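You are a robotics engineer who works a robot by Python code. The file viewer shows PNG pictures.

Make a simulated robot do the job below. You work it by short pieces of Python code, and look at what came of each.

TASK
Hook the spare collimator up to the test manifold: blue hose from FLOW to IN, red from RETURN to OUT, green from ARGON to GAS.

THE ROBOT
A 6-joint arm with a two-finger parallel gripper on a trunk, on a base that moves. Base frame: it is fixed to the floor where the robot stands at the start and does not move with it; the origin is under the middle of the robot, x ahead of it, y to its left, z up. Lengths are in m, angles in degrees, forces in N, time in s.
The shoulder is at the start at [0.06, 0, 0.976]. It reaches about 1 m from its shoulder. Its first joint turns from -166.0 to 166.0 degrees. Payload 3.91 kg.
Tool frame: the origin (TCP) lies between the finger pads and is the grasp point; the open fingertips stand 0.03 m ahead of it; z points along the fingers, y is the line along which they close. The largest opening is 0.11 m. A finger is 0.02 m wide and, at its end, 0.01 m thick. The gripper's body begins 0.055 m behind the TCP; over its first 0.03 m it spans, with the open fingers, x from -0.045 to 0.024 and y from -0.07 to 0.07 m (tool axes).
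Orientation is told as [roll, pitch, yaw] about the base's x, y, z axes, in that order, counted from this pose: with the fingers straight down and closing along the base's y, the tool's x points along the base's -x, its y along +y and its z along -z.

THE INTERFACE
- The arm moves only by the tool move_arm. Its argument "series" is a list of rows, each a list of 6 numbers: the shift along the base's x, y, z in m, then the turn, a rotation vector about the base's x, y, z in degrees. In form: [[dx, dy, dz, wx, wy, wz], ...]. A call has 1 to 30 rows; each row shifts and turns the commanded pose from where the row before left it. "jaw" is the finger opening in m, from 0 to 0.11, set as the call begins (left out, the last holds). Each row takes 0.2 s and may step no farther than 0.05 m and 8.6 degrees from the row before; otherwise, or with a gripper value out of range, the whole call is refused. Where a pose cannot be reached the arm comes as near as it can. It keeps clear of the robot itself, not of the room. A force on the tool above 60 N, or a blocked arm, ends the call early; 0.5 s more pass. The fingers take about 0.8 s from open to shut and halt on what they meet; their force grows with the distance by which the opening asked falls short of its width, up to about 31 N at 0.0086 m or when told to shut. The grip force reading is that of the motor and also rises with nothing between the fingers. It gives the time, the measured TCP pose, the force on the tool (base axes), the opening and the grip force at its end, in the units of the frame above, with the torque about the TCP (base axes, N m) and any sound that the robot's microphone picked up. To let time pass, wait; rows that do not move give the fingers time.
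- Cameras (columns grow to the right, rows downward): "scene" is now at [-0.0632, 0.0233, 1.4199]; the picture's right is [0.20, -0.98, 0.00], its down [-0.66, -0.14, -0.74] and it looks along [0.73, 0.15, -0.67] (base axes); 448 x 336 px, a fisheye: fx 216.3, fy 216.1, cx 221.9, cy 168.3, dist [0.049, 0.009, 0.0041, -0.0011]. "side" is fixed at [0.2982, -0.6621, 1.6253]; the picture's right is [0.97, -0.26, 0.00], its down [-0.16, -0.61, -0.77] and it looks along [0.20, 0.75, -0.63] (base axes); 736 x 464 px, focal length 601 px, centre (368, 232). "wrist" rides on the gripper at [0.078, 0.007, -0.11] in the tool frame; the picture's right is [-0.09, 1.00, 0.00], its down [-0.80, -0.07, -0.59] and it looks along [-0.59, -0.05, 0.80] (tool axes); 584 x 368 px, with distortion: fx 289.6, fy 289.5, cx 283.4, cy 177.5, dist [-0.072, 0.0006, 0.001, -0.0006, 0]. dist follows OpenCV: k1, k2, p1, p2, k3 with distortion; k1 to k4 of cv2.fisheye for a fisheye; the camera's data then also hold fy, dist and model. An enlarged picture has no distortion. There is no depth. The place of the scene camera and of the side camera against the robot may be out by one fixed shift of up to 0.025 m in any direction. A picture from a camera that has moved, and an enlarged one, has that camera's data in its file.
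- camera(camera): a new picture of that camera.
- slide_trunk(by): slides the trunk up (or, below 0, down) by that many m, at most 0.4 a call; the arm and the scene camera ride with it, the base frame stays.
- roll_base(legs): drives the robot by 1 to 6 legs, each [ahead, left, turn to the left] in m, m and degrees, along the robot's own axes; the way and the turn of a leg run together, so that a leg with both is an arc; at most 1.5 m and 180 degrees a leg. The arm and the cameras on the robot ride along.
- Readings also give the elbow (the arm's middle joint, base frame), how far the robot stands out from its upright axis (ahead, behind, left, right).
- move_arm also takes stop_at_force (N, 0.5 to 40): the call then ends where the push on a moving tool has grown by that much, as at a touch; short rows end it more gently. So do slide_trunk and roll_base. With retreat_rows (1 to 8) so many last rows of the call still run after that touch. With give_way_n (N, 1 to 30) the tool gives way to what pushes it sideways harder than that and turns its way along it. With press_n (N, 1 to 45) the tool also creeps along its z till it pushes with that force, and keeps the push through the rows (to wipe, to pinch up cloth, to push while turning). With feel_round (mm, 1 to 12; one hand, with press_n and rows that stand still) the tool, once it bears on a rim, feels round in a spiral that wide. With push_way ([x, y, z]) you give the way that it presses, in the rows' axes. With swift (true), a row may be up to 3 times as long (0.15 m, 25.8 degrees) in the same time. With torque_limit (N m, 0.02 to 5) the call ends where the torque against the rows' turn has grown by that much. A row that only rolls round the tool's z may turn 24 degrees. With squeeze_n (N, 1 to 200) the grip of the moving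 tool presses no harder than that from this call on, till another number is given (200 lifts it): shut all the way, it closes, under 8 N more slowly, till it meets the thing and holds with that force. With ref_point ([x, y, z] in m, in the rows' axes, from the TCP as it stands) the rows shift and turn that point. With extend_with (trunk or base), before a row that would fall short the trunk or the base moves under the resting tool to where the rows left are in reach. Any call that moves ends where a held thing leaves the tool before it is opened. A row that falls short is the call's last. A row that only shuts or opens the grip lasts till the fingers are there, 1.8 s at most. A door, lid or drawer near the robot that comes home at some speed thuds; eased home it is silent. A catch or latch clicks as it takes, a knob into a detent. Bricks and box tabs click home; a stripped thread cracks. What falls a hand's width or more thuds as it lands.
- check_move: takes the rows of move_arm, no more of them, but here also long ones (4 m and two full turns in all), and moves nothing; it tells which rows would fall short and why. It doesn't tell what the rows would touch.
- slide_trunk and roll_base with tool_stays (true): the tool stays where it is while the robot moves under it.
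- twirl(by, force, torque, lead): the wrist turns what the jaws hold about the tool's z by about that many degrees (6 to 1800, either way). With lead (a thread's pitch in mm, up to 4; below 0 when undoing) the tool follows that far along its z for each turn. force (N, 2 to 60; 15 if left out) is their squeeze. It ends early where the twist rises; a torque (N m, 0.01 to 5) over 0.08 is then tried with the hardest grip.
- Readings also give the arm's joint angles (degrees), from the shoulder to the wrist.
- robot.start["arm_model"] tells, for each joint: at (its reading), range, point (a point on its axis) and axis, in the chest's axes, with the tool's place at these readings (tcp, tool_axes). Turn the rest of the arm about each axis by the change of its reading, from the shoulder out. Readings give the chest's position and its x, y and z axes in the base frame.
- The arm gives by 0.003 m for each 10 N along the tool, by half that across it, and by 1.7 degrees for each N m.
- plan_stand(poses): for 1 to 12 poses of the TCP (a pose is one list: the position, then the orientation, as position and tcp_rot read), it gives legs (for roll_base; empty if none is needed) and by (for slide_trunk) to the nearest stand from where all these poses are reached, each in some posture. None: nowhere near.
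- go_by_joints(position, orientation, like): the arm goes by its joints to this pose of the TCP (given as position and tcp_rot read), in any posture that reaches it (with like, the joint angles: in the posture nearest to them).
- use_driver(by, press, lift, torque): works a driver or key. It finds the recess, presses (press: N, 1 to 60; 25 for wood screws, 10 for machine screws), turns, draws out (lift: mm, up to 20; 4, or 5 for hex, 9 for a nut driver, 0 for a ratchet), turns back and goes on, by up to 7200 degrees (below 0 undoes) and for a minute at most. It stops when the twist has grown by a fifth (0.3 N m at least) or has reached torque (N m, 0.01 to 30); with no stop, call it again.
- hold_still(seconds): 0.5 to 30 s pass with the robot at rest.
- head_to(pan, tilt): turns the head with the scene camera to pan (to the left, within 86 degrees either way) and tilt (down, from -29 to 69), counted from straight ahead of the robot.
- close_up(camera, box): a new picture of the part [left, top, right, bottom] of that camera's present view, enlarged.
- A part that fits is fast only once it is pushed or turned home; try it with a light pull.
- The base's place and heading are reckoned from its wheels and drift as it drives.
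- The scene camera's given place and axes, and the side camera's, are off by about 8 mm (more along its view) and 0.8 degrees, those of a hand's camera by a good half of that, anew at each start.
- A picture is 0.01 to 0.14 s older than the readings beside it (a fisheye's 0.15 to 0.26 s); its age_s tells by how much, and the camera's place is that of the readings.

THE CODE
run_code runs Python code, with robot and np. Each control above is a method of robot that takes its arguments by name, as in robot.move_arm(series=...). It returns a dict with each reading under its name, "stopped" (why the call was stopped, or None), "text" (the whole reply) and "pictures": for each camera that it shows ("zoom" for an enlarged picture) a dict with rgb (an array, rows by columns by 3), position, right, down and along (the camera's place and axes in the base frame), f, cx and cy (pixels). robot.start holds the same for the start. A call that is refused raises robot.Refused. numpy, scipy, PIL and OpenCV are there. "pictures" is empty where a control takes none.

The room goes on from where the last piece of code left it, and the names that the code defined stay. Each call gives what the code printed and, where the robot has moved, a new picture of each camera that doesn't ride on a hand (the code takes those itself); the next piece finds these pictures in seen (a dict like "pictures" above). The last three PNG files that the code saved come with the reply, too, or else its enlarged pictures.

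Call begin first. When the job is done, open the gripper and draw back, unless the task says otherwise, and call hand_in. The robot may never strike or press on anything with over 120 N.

Request:
begin()

```text
The code runs in /workdir/runs/start0.
t: 0.0
position: [0.0444, 0.3286, 1.1626]
tcp_rot: [-0.1, 0.0, 0.0]
ft_force: [-0.2, 0.6, 1.0]
torque: [-0.03, -0.01, 0.0]
width: 0.1099
finger_force: 0.1
joint angles: [-104.0, 1.4, 0.0, 86.9, 0.0, 91.7, 104.0]
elbow: [0.0718, -0.038, 1.4065]
trunk travel left (down, up): [-0.391, 0.149]
robot x, y, heading: [-0.0009, 0.0018, -0.0]
stands out: [0.28, 0.28, 0.399, 0.28]
chest position: [-0.0002, 0.001, 0.9754]
chest axes: [[1.0, 0.0, 0.0006], [0.0, 1.0, -0.0006], [-0.0006, 0.0006, 1.0]]
head pan, tilt: [11.7, 42.0]
at 0 s; pictures: scene, side
```

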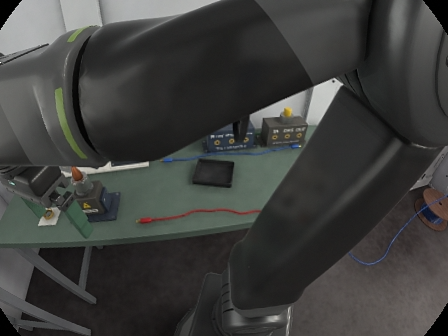

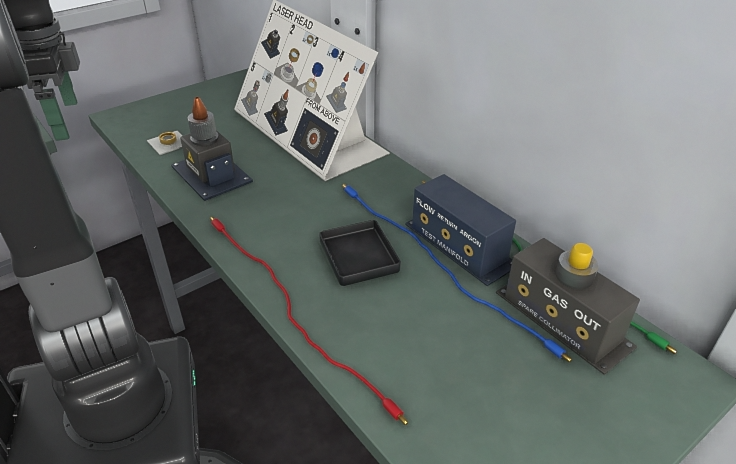

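```python
import json
for k,v in robot.start.items():
    if k=='pictures':
        for c,p in v.items():
            print(c,{a:(b if a!='rgb' else b.shape) for a,b in p.items()})
    else: print(k,v)
from PIL import Image
def save(p,name,scale=1):
    im=Image.fromarray(p['rgb'] if isinstance(p,dict) else p)
    if scale!=1: im=im.resize((int(im.width*scale),int(im.height*scale)),Image.LANCZOS)
    im.save(name)
r=robot.close_up(camera='side',box=[390,150,700,390]); z1=r['pictures']['zoom']; save(z1,'z1.png'); print(z1['rgb'].shape, {a:b for a,b in z1.items() if a!='rgb'})
r=robot.close_up(camera='side',box=[330,370,450,450]); z2=r['pictures']['zoom']; save(z2,'z2.png')
r=robot.camera(camera='wrist'); w=r['pictures']['wrist']; save(w,'w.png');print({a:b for a,b in w.items() if a!='rgb'})
```

```text
stopped None
text t: 0.0
position: [0.0444, 0.3286, 1.1626]
tcp_rot: [-0.1, 0.0, 0.0]
ft_force: [-0.2, 0.6, 1.0]
torque: [-0.03, -0.01, 0.0]
width: 0.1099
finger_force: 0.1
joint angles: [-104.0, 1.4, 0.0, 86.9, 0.0, 91.7, 104.0]
elbow: [0.0718, -0.038, 1.4065]
trunk travel left (down, up): [-0.391, 0.149]
robot x, y, heading: [-0.0009, 0.0018, -0.0]
stands out: [0.28, 0.28, 0.399, 0.28]
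chest position: [-0.0002, 0.001, 0.9754]
chest axes: [[1.0, 0.0, 0.0006], [0.0, 1.0, -0.0006], [-0.0006, 0.0006, 1.0]]
head pan, tilt: [11.7, 42.0]
t 0.0
position [0.0444, 0.3286, 1.1626]
tcp_rot [-0.1, 0.0, 0.0]
ft_force [-0.2, 0.6, 1.0]
torque [-0.03, -0.01, 0.0]
width 0.1099
finger_force 0.1
joint angles [-104.0, 1.4, 0.0, 86.9, 0.0, 91.7, 104.0]
elbow [0.0718, -0.038, 1.4065]
trunk travel left (down, up) [-0.391, 0.149]
robot x, y, heading [-0.0009, 0.0018, -0.0]
stands out [0.28, 0.28, 0.399, 0.28]
chest position [-0.0002, 0.001, 0.9754]
chest axes [[1.0, 0.0, 0.0006], [0.0, 1.0, -0.0006], [-0.0006, 0.0006, 1.0]]
head pan, tilt [11.7, 42.0]
scene {'position': array([-0.0632,  0.0233,  1.4199]), 'right': array([ 2.036e-01, -9.791e-01,  7.000e-04]), 'down': array([-0.655 , -0.1367, -0.7431]), 'along': array([ 0.7277,  0.1508, -0.6691]), 'f': 216.3, 'cx': 221.9, 'cy': 168.3, 'fy': 216.1, 'dist': array([ 0.049 ,  0.009 ,  0.0041, -0.0011]), 'model': 'fisheye', 'age_s': 0.201, 'rgb': (336, 448, 3)}
wrist {'position': array([-0.0339,  0.334 ,  1.2713]), 'right': array([ 0.0871,  0.9962, -0.0015]), 'down': array([ 0.8009, -0.0691,  0.5948]), 'along': array([ 0.5925, -0.0529, -0.8038]), 'f': 289.6, 'cx': 283.4, 'cy': 177.5, 'fy': 289.5, 'dist': array([-0.072 ,  0.0006,  0.001 , -0.0006,  0.    ]), 'model': 'radial', 'age_s': 0.04, 'rgb': (368, 584, 3)}
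side {'position': array([ 0.2982, -0.6621,  1.6253]), 'right': array([ 0.9666, -0.2563,  0.    ]), 'down': array([-0.1626, -0.6129, -0.7732]), 'along': array([ 0.1982,  0.7474, -0.6341]), 'f': 601.1, 'cx': 368.0, 'cy': 232.0, 'age_s': 0.09, 'rgb': (464, 736, 3)}
arm_model {'at': [-104.05, 1.4, 0.0, 86.93, 0.0, 91.67, 104.04], 'range': [[-164.0, 164.0], [-84.0, 118.0], [0.0, 0.0], [2.0, 152.0], [-164.0, 164.0], [-115.0, 115.0], [-172.0, 172.0]], 'point': [[0.0605, -0.0005, -0.1799], [0.0606, -0.0006, 0.0001], [0.0599, 0.0024, 0.129], [0.0704, -0.0392, 0.4311], [0.0421, 0.0739, 0.3846], [0.0458, 0.3271, 0.392], [0.0458, 0.3272, 0.322]], 'axis': [[-0.0006, 0.0006, -1.0], [-0.9701, -0.2427, 0.0004], [0.0, 0.0, 0.0], [-0.9701, -0.2427, 0.0004], [-0.2426, 0.9697, 0.03], [-0.9701, -0.2427, 0.0004], [-0.0005, 0.0007, -1.0]], 'slides': [False, False, False, False, False, False, False], 'tcp': [0.0457, 0.3273, 0.187], 'tool_axes': [[-1.0, 0.0, 0.0005], [0.0, 1.0, 0.0007], [-0.0005, 0.0007, -1.0]]}
(464, 736, 3) {'position': array([ 0.2982, -0.6621,  1.6253]), 'right': array([ 0.9666, -0.2563,  0.    ]), 'down': array([-0.1626, -0.6129, -0.7732]), 'along': array([ 0.1982,  0.7474, -0.6341]), 'f': 1162.2, 'cx': 25.8, 'cy': 158.5, 'age_s': 0.09}
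{'position': array([-0.0339,  0.334 ,  1.2713]), 'right': array([ 0.0871,  0.9962, -0.0015]), 'down': array([ 0.8009, -0.0691,  0.5948]), 'along': array([ 0.5925, -0.0529, -0.8038]), 'f': 289.6, 'cx': 283.4, 'cy': 177.5, 'fy': 289.5, 'dist': array([-0.072 ,  0.0006,  0.001 , -0.0006,  0.    ]), 'model': 'radial', 'age_s': 0.04}
at 0 s; pictures: z1.png, z2.png, w.png
```

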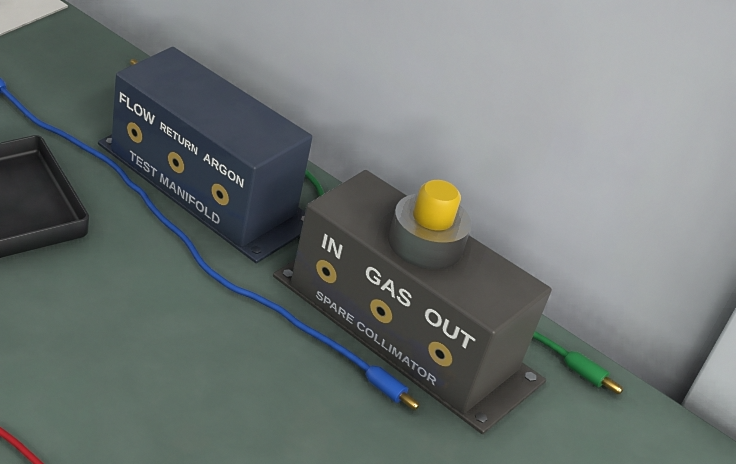

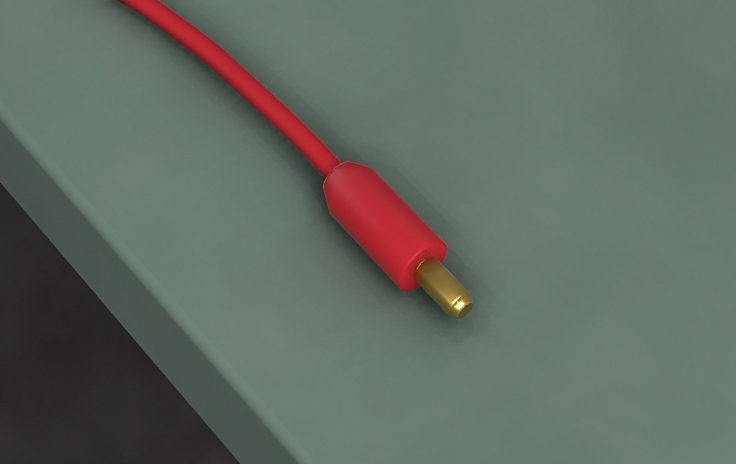

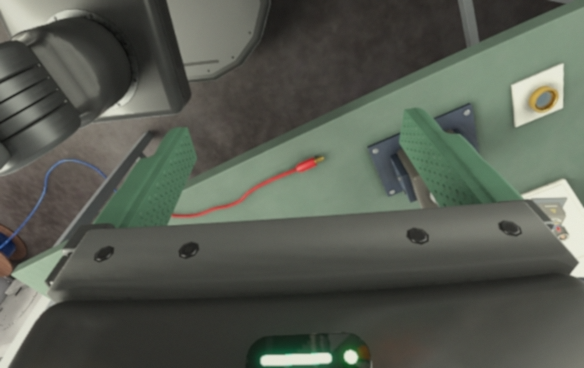

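```python
import cv2
from scipy.spatial.transform import Rotation as Rot
np.set_printoptions(precision=4,suppress=True,linewidth=150)
def K(p): return np.array([[p['f'],0,p['cx']],[0,p.get('fy',p['f']),p['cy']],[0,0,1.]])
def Rc(p): return np.array([p['right'],p['down'],p['along']]).T
def ray(p,u,v):
    pt=np.array([[[u,v]]],float)
    if p.get('model')=='fisheye': n=cv2.fisheye.undistortPoints(pt,K(p),np.array(p['dist']))[0,0]
    elif p.get('model')=='radial': n=cv2.undistortPointsIter(pt,K(p),np.array(p['dist']),None,None,(3,100,1e-9))[0,0]
    else: n=np.array([(u-p['cx'])/p['f'],(v-p['cy'])/p['f']])
    d=Rc(p)@np.array([n[0],n[1],1]); return np.array(p['position']),d/np.linalg.norm(d)
def proj(p,X):
    X=np.atleast_2d(np.array(X,float)); c=(X-p['position'])@Rc(p)
    if p.get('model')=='fisheye': return cv2.fisheye.projectPoints(c[None],np.zeros(3),np.zeros(3),K(p),np.array(p['dist']))[0][0]
    d=np.array(p['dist']) if p.get('model')=='radial' else np.zeros(5)
    return cv2.projectPoints(c,np.zeros(3),np.zeros(3),K(p),d)[0][:,0]
def tri(*obs):
    A=np.zeros((3,3));b=np.zeros(3);rs=[ray(*o) for o in obs]
    for o,d in rs:
        M=np.eye(3)-np.outer(d,d);A+=M;b+=M@o
    X=np.linalg.solve(A,b)
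    return X,[round(float(np.linalg.norm(np.cross(X-o,d))),4) for o,d in rs]
def onz(p,u,v,z):
    o,d=ray(p,u,v); return o+d*(z-o[2])/d[2]
S0=robot.start['pictures']; sc=S0['scene']; sd=S0['side']
print('red L',tri((sd,217,224),(sc,146,220),(w,308,165)))
print('blue L',tri((sd,351,192),(sc,169,159)))
print('blue R',tri((sd,555,349),(sc,294,146)))
print('yellow',tri((sd,582,250),(sc,288,110)))
print('ring',tri((sd,167,138),(w,543,98)))
save(sc,'sc.png',3); save(sd,'sd.png',2)
```

```text
red L (array([0.2506, 0.345 , 0.8572]), [0.0049, 0.0096, 0.0067])
blue L (array([0.5328, 0.3609, 0.879 ]), [0.0027, 0.0027])
blue R (array([ 0.7456, -0.1368,  0.872 ]), [0.0013, 0.0013])
yellow (array([ 0.7858, -0.0833,  1.0251]), [0.003, 0.003])
ring (array([0.1497, 0.7255, 0.8591]), [0.0004, 0.0004])
at 0 s; pictures: sc.png, sd.png
```

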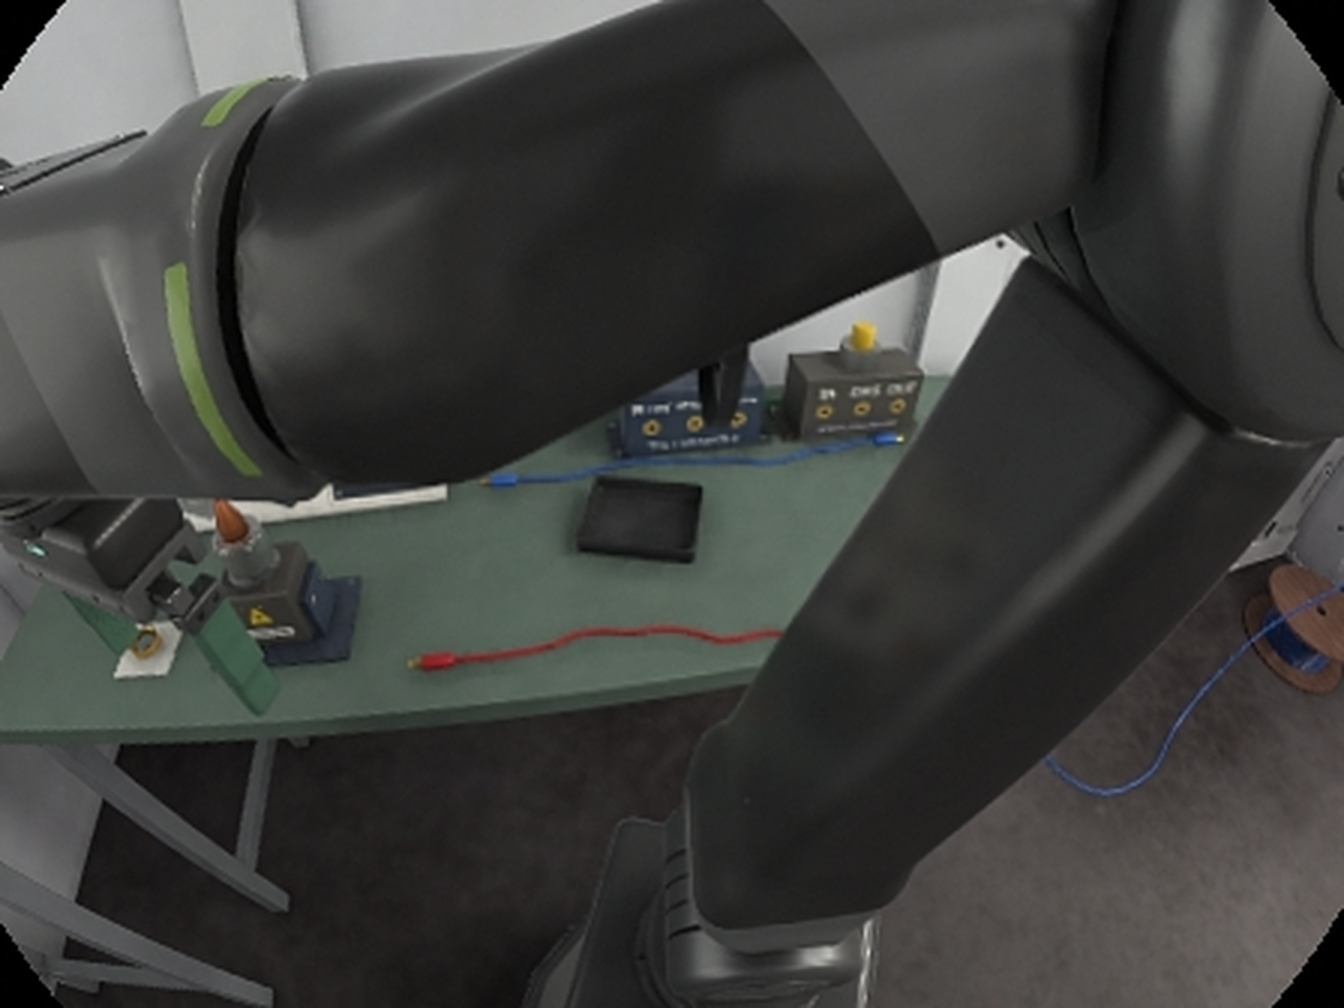

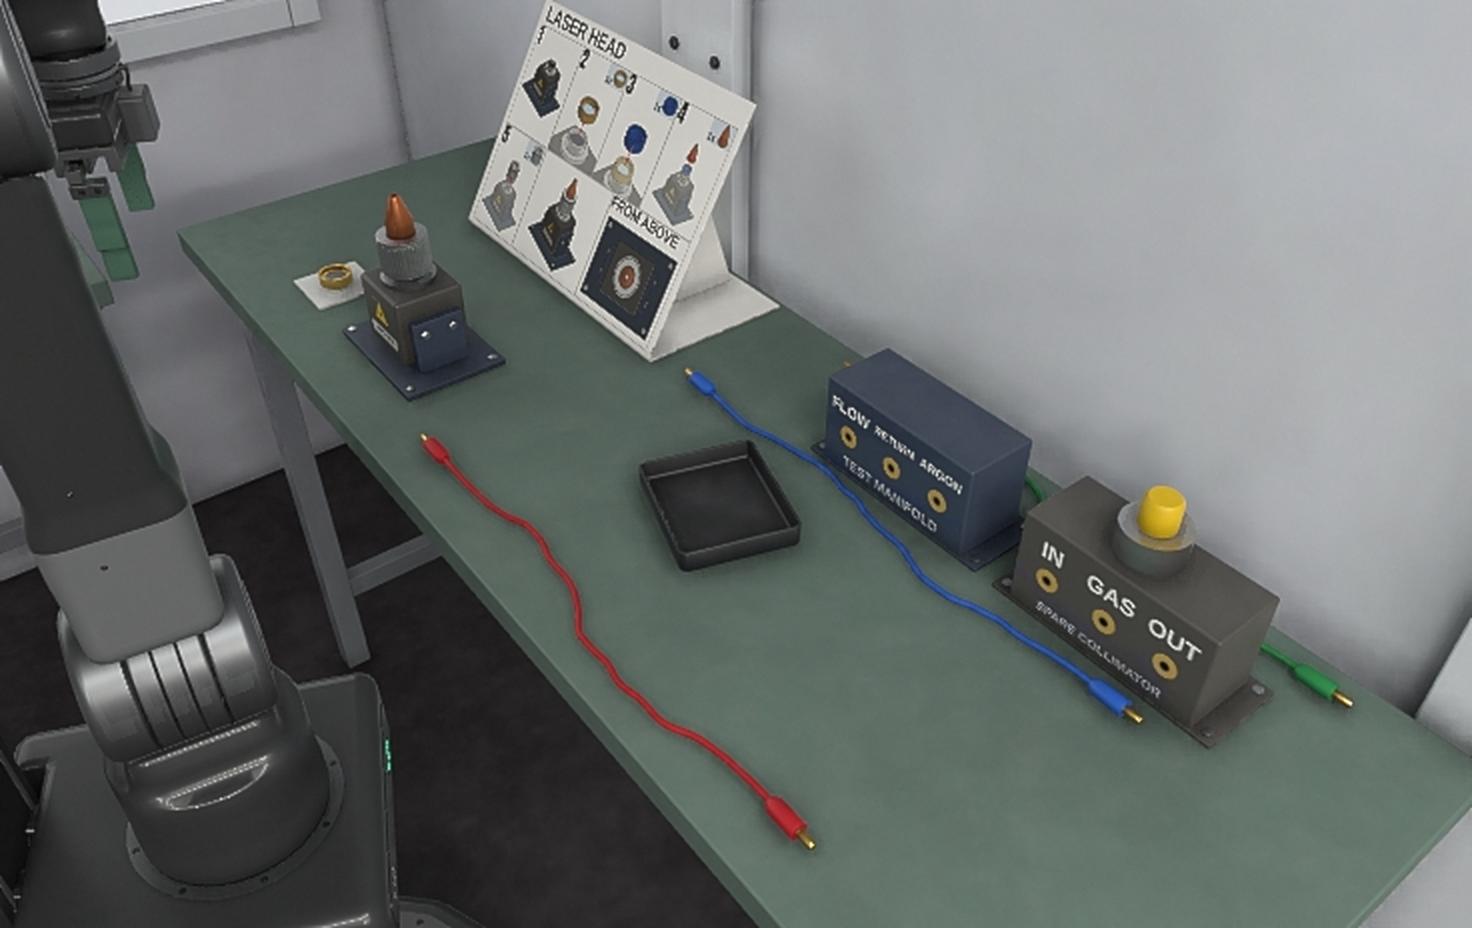

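```python
def ortho(p,z,x0,x1,y0,y1,res=0.001,grid=0.1,R=None):
    # picture: up = +x, left = +y
    xs=np.arange(x1,x0,-res); ys=np.arange(y1,y0,-res)
    Y,X=np.meshgrid(ys,xs); P=np.stack([X,Y,np.full_like(X,z)],-1).reshape(-1,3)
    if R is not None: P=R(P)
    c=(P-p['position'])@Rc(p); n=c[:,:2]/c[:,2:]
    if p.get('model')=='radial':
        k=p['dist']; r2=(n**2).sum(1,keepdims=True); x,y=n[:,:1],n[:,1:]
        bad=(r2[:,0]>2.5)
        n=n*(1+k[0]*r2+k[1]*r2**2)+np.hstack([2*k[2]*x*y+k[3]*(r2+2*x*x),k[2]*(r2+2*y*y)+2*k[3]*x*y]); n[bad]=99
    elif p.get('model')=='fisheye':
        k=p['dist']; r=np.linalg.norm(n,axis=1,keepdims=True); t=np.arctan(r); n=n/r*t*(1+k[0]*t**2+k[1]*t**4+k[2]*t**6+k[3]*t**8)
    n[c[:,2]<=0]=99
    u=(n[:,0]*p['f']+p['cx']).reshape(X.shape).astype('f4'); v=(n[:,1]*p.get('fy',p['f'])+p['cy']).reshape(X.shape).astype('f4')
    im=cv2.remap(np.ascontiguousarray(p['rgb']),u,v,cv2.INTER_CUBIC)
    if grid:
        ov=im.copy()
        for x in np.arange(np.ceil(x0/grid)*grid,x1,grid):
            r=int(round((x1-x)/res)); cv2.line(ov,(0,r),(im.shape[1],r),(255,255,0),1); cv2.putText(im,'%.2f'%x,(2,r-3),0,0.45,(255,255,0),1)
        for y in np.arange(np.ceil(y0/grid)*grid,y1,grid):
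            r=int(round((y1-y)/res)); cv2.line(ov,(r,0),(r,im.shape[0]),(255,255,0),1); cv2.putText(im,'%.2f'%y,(r+2,14),0,0.45,(255,255,0),1)
        im=cv2.addWeighted(im,0.75,ov,0.25,0)
    return im
save(ortho(sd,0.86,0.0,1.1,-0.5,0.9),'o.png')
for n,(u,v) in dict(FLOW=(848,436),RET=(891,468),ARG=(936,501),IN=(1046,580),GAS=(1103,622),OUT=(1164,666)).items():
    s=dict(FLOW=(652,428),RET=(695,424),ARG=(738,419),IN=(824,412),GAS=(861,408),OUT=(897,406))[n]
    print(n,tri((sd,u/2-.25,v/2-.25),(sc,s[0]/3-.33,s[1]/3-.33)))
```

```text
FLOW (array([0.6342, 0.1881, 0.9161]), [0.0, 0.0])
RET (array([0.6576, 0.1335, 0.9148]), [0.0002, 0.0002])
ARG (array([0.6791, 0.0771, 0.9168]), [0.0001, 0.0001])
IN (array([ 0.7285, -0.0408,  0.9162]), [0.0017, 0.0017])
GAS (array([ 0.7518, -0.0954,  0.9163]), [0.0011, 0.0011])
OUT (array([ 0.7737, -0.1505,  0.9163]), [0.0023, 0.0023])
at 0 s; pictures: o.png
```

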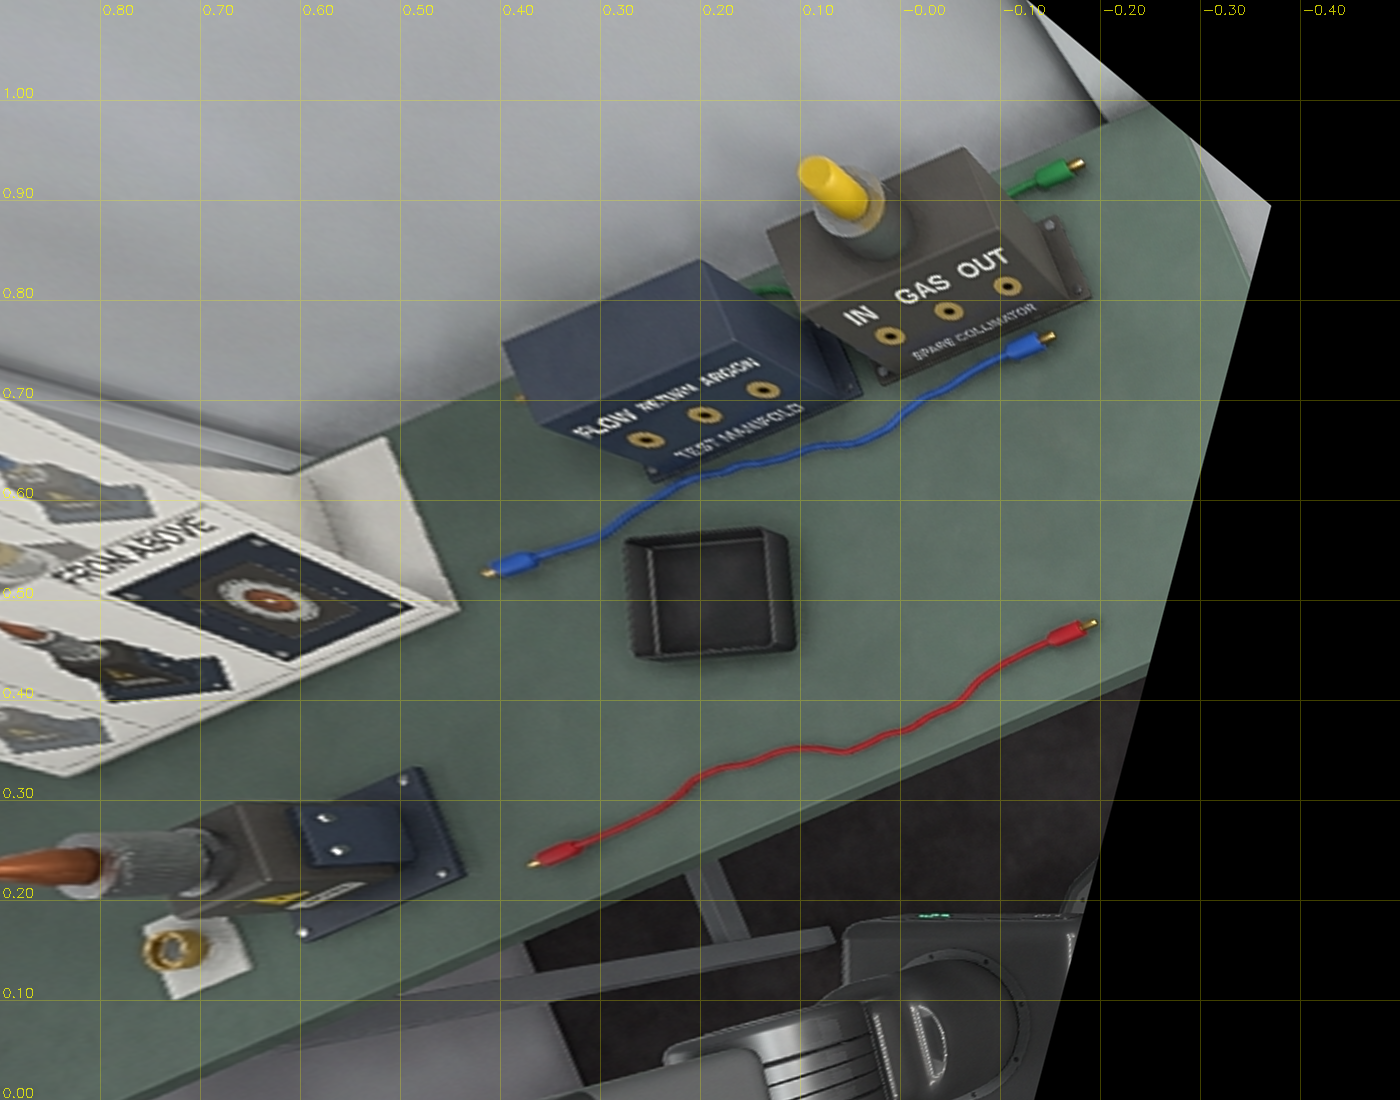

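```python
R0=np.diag([-1.,1,-1])
def rpy2R(rpy): return Rot.from_euler('xyz',rpy,degrees=True).as_matrix()@R0
def R2rpy(R): return Rot.from_matrix(R@R0).as_euler('xyz',degrees=True)
ST={'r':robot.start}
def upd(r):
    ST['r']=r; return r
def pose(r=None):
    r=r or ST['r']; return np.array(r['position'],float),rpy2R(r['tcp_rot'])
def brief(r=None):
    r=r or ST['r']
    print('t',r['t'],'p',r['position'],'rot',r['tcp_rot'],'F',r['ft_force'],'T',r['torque'],'w',r['width'],'ff',r['finger_force'],'stop',r['stopped'])
    for k in r:
        if k not in ('stopped','text','t','position','tcp_rot','ft_force','torque','width','finger_force','joint angles','elbow','trunk travel left (down, up)','robot x, y, heading','stands out','chest position','chest axes','head pan, tilt','pictures','arm_model'): print('   ',k,r[k])
def rows_between(p0,Ra,p1,Rb,step=0.03,astep=6,ease=True):
    rv=Rot.from_matrix(Rb@Ra.T).as_rotvec(degrees=True); d=np.array(p1)-p0
    n=max(1,int(np.ceil(max(np.linalg.norm(d)/step,np.linalg.norm(rv)/astep))))
    wts=np.ones(n)
    if ease and n>=3: wts=np.r_[0.5,np.ones(n-1),0.5]
    wts=wts/wts.sum()
    return [list(map(float,np.r_[d*x,rv*x])) for x in wts]
def run_rows(rows,**kw):
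    r=None
    for i in range(0,len(rows),30):
        r=upd(robot.move_arm(series=rows[i:i+30],**kw))
        if r['stopped']: print('STOPPED',r['stopped']); break
    return r
def goto(p,R=None,step=0.03,astep=6,**kw):
    p0,Ra=pose()
    if R is None: R=Ra
    elif np.shape(R)==(3,): R=rpy2R(R)
    return run_rows(rows_between(p0,Ra,np.array(p,float),R,step,astep),**kw)
def check(p,R,via=()):
    p0,Ra=pose(); rows=[]
    for q,Q in list(via)+[(p,R)]:
        if np.shape(Q)==(3,): Q=rpy2R(Q)
        rows+=rows_between(p0,Ra,np.array(q,float),Q,0.1,20,False); p0,Ra=np.array(q,float),Q
    return robot.check_move(series=rows)['text']
def cam(c='wrist'):
    r=robot.camera(camera=c); return r['pictures'][c]
def zoom(c,box):
    return robot.close_up(camera=c,box=[float(b) for b in box])['pictures']['zoom']
print(check([0.45,0.05,1.16],[0,-10,22]))
r=goto([0.45,0.05,1.16],[0,-10,22]); print(r['text']); print(r['pictures'].keys())
w1=cam(); save(w1,'w.png',2)
```

```text
every row is in reach
t: 4.1
position: [0.4541, 0.0483, 1.1604]
tcp_rot: [0.2, -10.1, 21.6]
ft_force: [0.0, -0.4, 0.9]
torque: [0.0, -0.04, 0.01]
width: 0.1099
finger_force: 0.1
joint angles: [-15.8, 5.9, 0.0, 83.3, 1.2, 80.8, -6.1]
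elbow: [0.0574, -0.0021, 1.4093]
joints allow a turn about the tool's z of: [170.0, -160.0]
trunk travel left (down, up): [-0.391, 0.149]
robot x, y, heading: [-0.0009, 0.0018, -0.0]
stands out: [0.491, 0.28, 0.28, 0.28]
chest position: [0.0012, 0.0006, 0.9761]
chest axes: [[1.0, 0.0, -0.0003], [0.0, 1.0, -0.0001], [0.0003, 0.0001, 1.0]]
head pan, tilt: [11.7, 42.0]
dict_keys([])
at 4 s; pictures: scene, side, w.png
```

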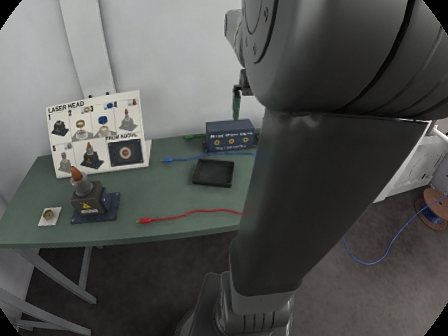

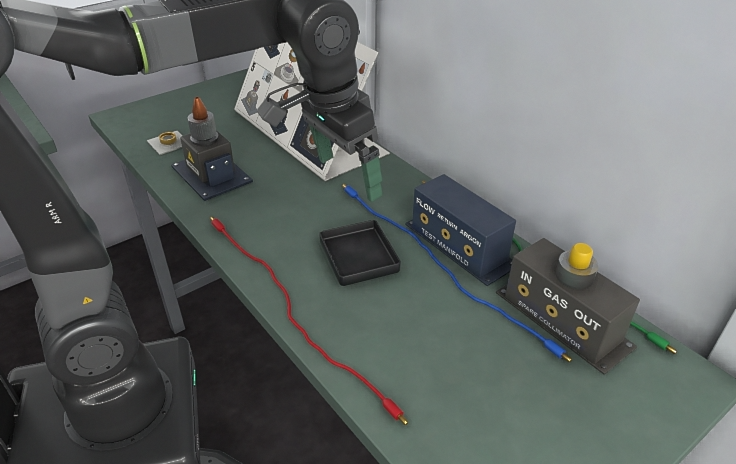

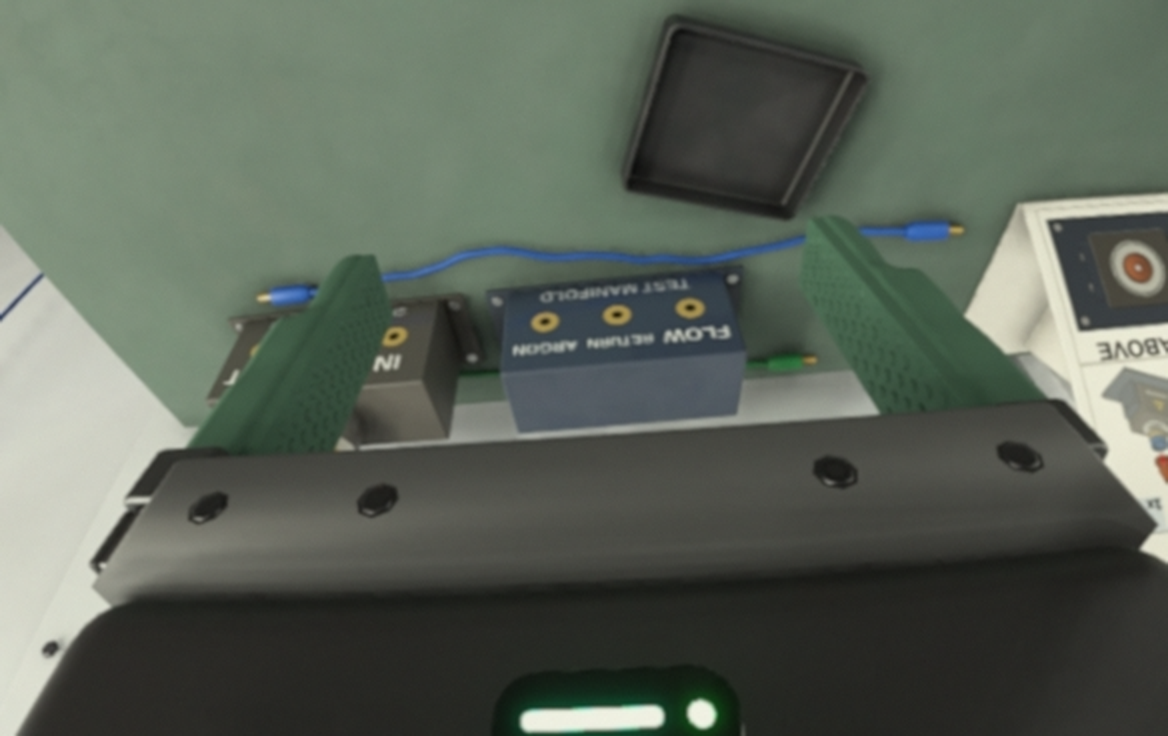

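```python
A=22.3
def T(u,v,z):
    a=np.radians(A); return np.array([u*np.cos(a)-v*np.sin(a),u*np.sin(a)+v*np.cos(a),z])
def Ti(p):
    a=np.radians(A); return np.array([p[0]*np.cos(a)+p[1]*np.sin(a),-p[0]*np.sin(a)+p[1]*np.cos(a),p[2]])
brief(upd(robot.hold_still(seconds=0.5)))
V=[]
def view(box=None):
    r=upd(robot.hold_still(seconds=0.5))
    p=cam(); p['tcp']=pose(r)
    if box is not None:
        z=zoom('wrist',box); z['tcp']=pose(r); return p,z
    return p
for v in (-0.126,-0.25,-0.3735):
    goto(T(0.55,v,1.02),[0,-20,A]); brief()
    p,z=view([110,0,460,220]); brief(); V.append((p,z)); save(z,'v%d.png'%len(V),2)
print({a:b for a,b in z.items() if a!='rgb'})
```

```text
t 4.6 p [0.4512, 0.0484, 1.1597] rot [0.0, -9.9, 21.8] F [0.1, -0.4, -0.8] T [-0.03, 0.0, 0.0] w 0.1099 ff 0.1 stop None
    mean force [-0.37, -0.3, 0.11]
t 7.2 p [0.5569, 0.0925, 1.0173] rot [0.1, -20.1, 22.2] F [-0.1, -0.3, 1.0] T [-0.03, -0.01, 0.02] w 0.1099 ff 0.1 stop None
    joints allow a turn about the tool's z of [180.0, -160.0]
t 7.7 p [0.557, 0.0925, 1.0172] rot [0.1, -20.1, 22.2] F [-1.0, -0.2, -0.1] T [0.03, 0.02, 0.0] w 0.1099 ff 0.0 stop None
    mean force [0.16, 0.01, -0.1]
t 9.9 p [0.6031, -0.0237, 1.022] rot [0.1, -20.1, 22.2] F [-0.4, 0.4, -0.2] T [-0.01, 0.02, -0.02] w 0.1099 ff 0.1 stop None
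    joints allow a turn about the tool's z of [190.0, -140.0]
t 10.4 p [0.6031, -0.0237, 1.022] rot [0.1, -20.1, 22.2] F [-0.1, -0.3, 0.6] T [-0.02, 0.0, 0.0] w 0.1099 ff 0.0 stop None
    mean force [0.03, -0.1, -0.23]
t 12.0 p [0.6488, -0.1341, 1.0198] rot [0.2, -19.9, 22.7] F [-0.3, -0.2, -0.3] T [0.0, 0.0, 0.02] w 0.1099 ff 0.0 stop None
    joints allow a turn about the tool's z of [210.0, -130.0]
t 12.5 p [0.6487, -0.1337, 1.0198] rot [0.1, -19.9, 22.7] F [0.5, 0.8, 0.2] T [0.01, 0.03, 0.01] w 0.1099 ff 0.0 stop None
    mean force [0.07, -0.18, 0.07]
{'position': array([ 0.5454, -0.1721,  1.095 ]), 'right': array([-0.3094,  0.9504,  0.0323]), 'down': array([0.5342, 0.1456, 0.8328]), 'along': array([ 0.7867,  0.2749, -0.5527]), 'f': 453.5, 'cx': 288.5, 'cy': 300.4, 'age_s': 0.046, 'tcp': (array([ 0.6487, -0.1337,  1.0198]), array([[-0.8675, -0.3865,  0.3133],
       [-0.3629,  0.9223,  0.133 ],
       [-0.3404,  0.0016, -0.9403]]))}
at 13 s; pictures: scene, side, v1.png, v2.png, v3.png
```

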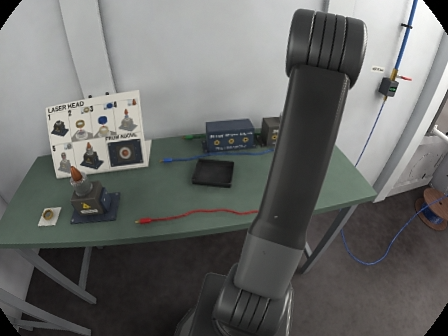

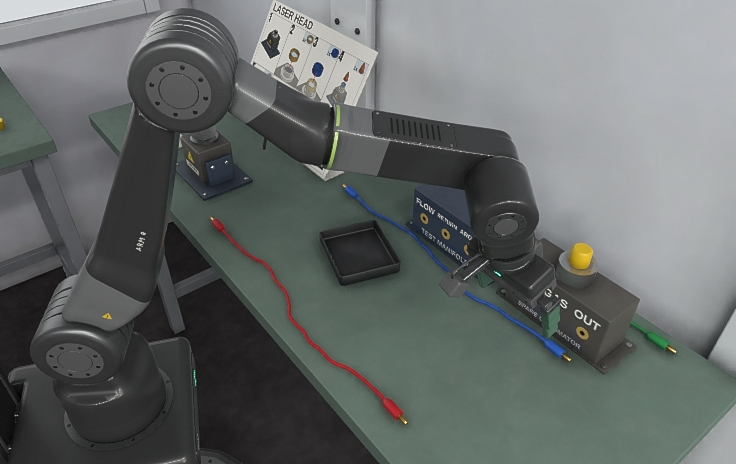

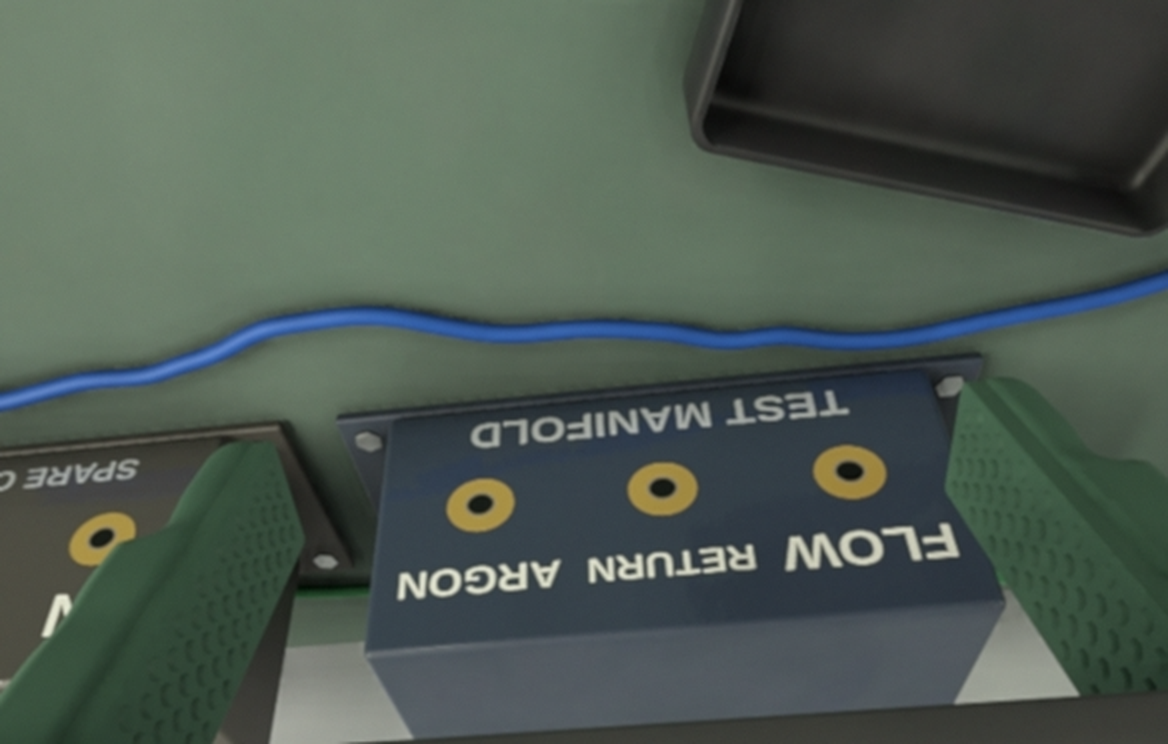

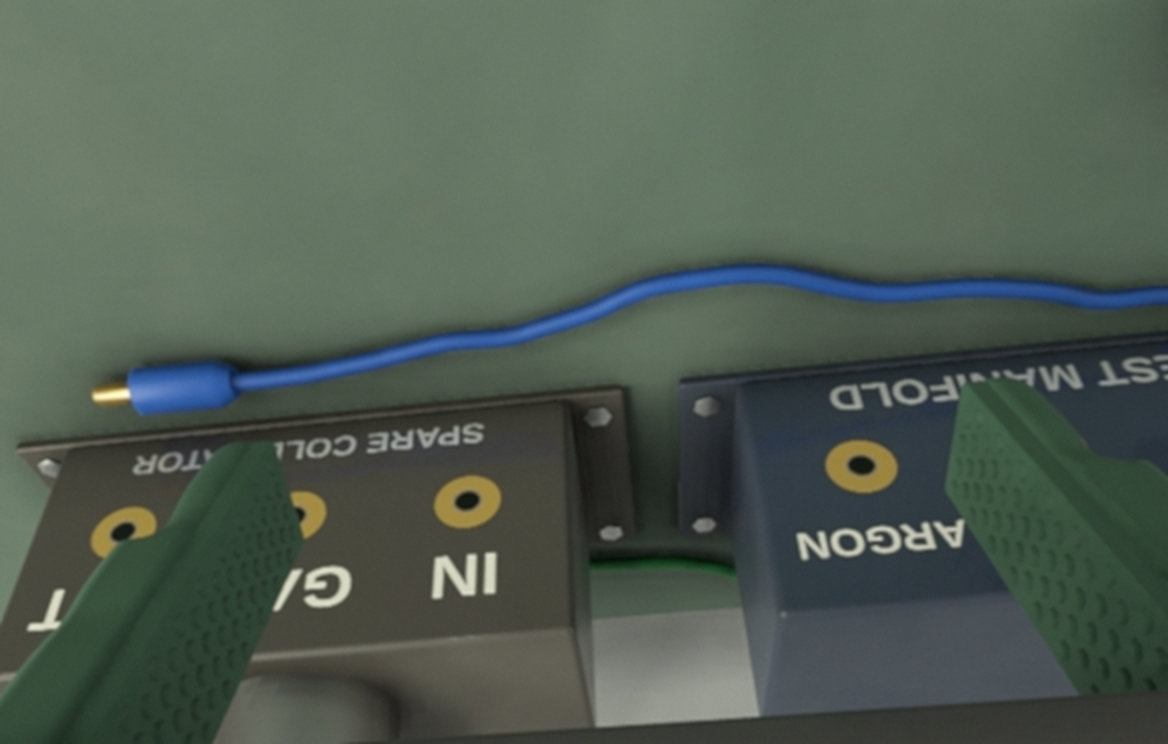

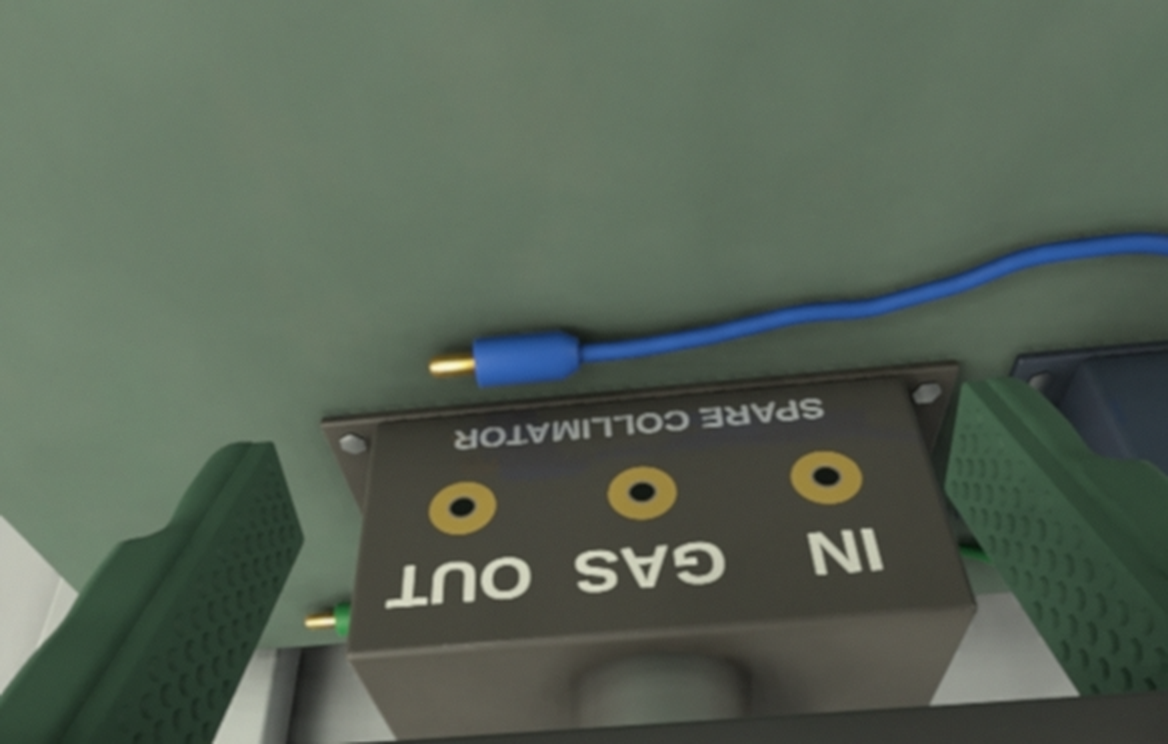

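```python
plan=[((0.54,-0.43,0.99),(0,-30,A+30)),((0.53,-0.31,1.06),(0,-10,A-30)),((0.56,-0.37,0.96),(0,-35,A)),((0.53,-0.25,1.05),(15,-20,A+10)),((0.53,-0.19,1.02),(0,-25,A+35)),((0.55,-0.06,1.0),(0,-20,A-35)),((0.56,-0.126,0.975),(0,-32,A)),((0.52,-0.126,1.08),(-15,-5,A))]
for q,rp in plan:
    goto(T(*q),rp)
    p,z=view([130,0,440,200]); brief(); V.append((p,z))
im=np.vstack([np.hstack([cv2.resize(V[3+i*3+j][1]['rgb'],(500,320)) if 3+i*3+j<len(V) else np.zeros((320,500,3),'u1') for j in range(3)]) for i in range(3)])
save(im,'m.png')
zs1=zoom('side',[400,180,530,290]); zs2=zoom('side',[495,255,625,365]); save(zs1,'a.png'); save(zs2,'b.png')
```

```text
t 14.9 p [0.6652, -0.1949, 0.9901] rot [0.1, -30.0, 52.1] F [-0.8, 0.1, 0.6] T [0.01, 0.03, -0.02] w 0.1099 ff 0.1 stop None
    mean force [0.37, 0.04, 0.03]
t 18.0 p [0.6089, -0.0862, 1.06] rot [-0.1, -10.2, -7.5] F [-0.5, -0.7, -0.2] T [0.01, 0.02, 0.04] w 0.1099 ff 0.0 stop None
    mean force [0.28, -0.15, -0.23]
t 20.6 p [0.6574, -0.131, 0.961] rot [-0.1, -34.9, 22.2] F [-0.6, -0.1, 0.7] T [-0.01, 0.0, 0.01] w 0.1099 ff 0.0 stop None
    mean force [0.44, -0.16, -0.3]
t 22.9 p [0.5849, -0.0283, 1.0506] rot [14.9, -19.8, 32.4] F [0.0, 0.1, 0.4] T [-0.01, -0.03, -0.01] w 0.1099 ff 0.0 stop None
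    mean force [-0.18, -0.41, 0.0]
t 25.0 p [0.5611, 0.0246, 1.0182] rot [0.0, -25.2, 57.1] F [-0.1, -0.8, 0.1] T [0.0, 0.0, 0.01] w 0.1099 ff 0.1 stop None
    mean force [-0.12, -0.3, -0.02]
t 29.2 p [0.5317, 0.1542, 0.9999] rot [0.2, -19.7, -12.6] F [-0.2, -0.5, 0.5] T [0.01, -0.02, -0.01] w 0.1099 ff 0.0 stop None
    mean force [-0.15, -0.19, -0.19]
t 31.7 p [0.5659, 0.0964, 0.974] rot [-0.2, -32.2, 22.6] F [-0.5, -0.7, 0.1] T [0.01, 0.03, 0.02] w 0.1099 ff 0.2 stop None
    mean force [0.05, 0.0, -0.13]
t 34.0 p [0.5288, 0.0796, 1.0816] rot [-15.2, -4.7, 22.1] F [0.3, 0.3, 0.2] T [-0.02, 0.03, -0.01] w 0.1099 ff 0.1 stop None
    mean force [0.23, -0.28, 0.11]
at 34 s; pictures: scene, side, m.png, a.png, b.png
```

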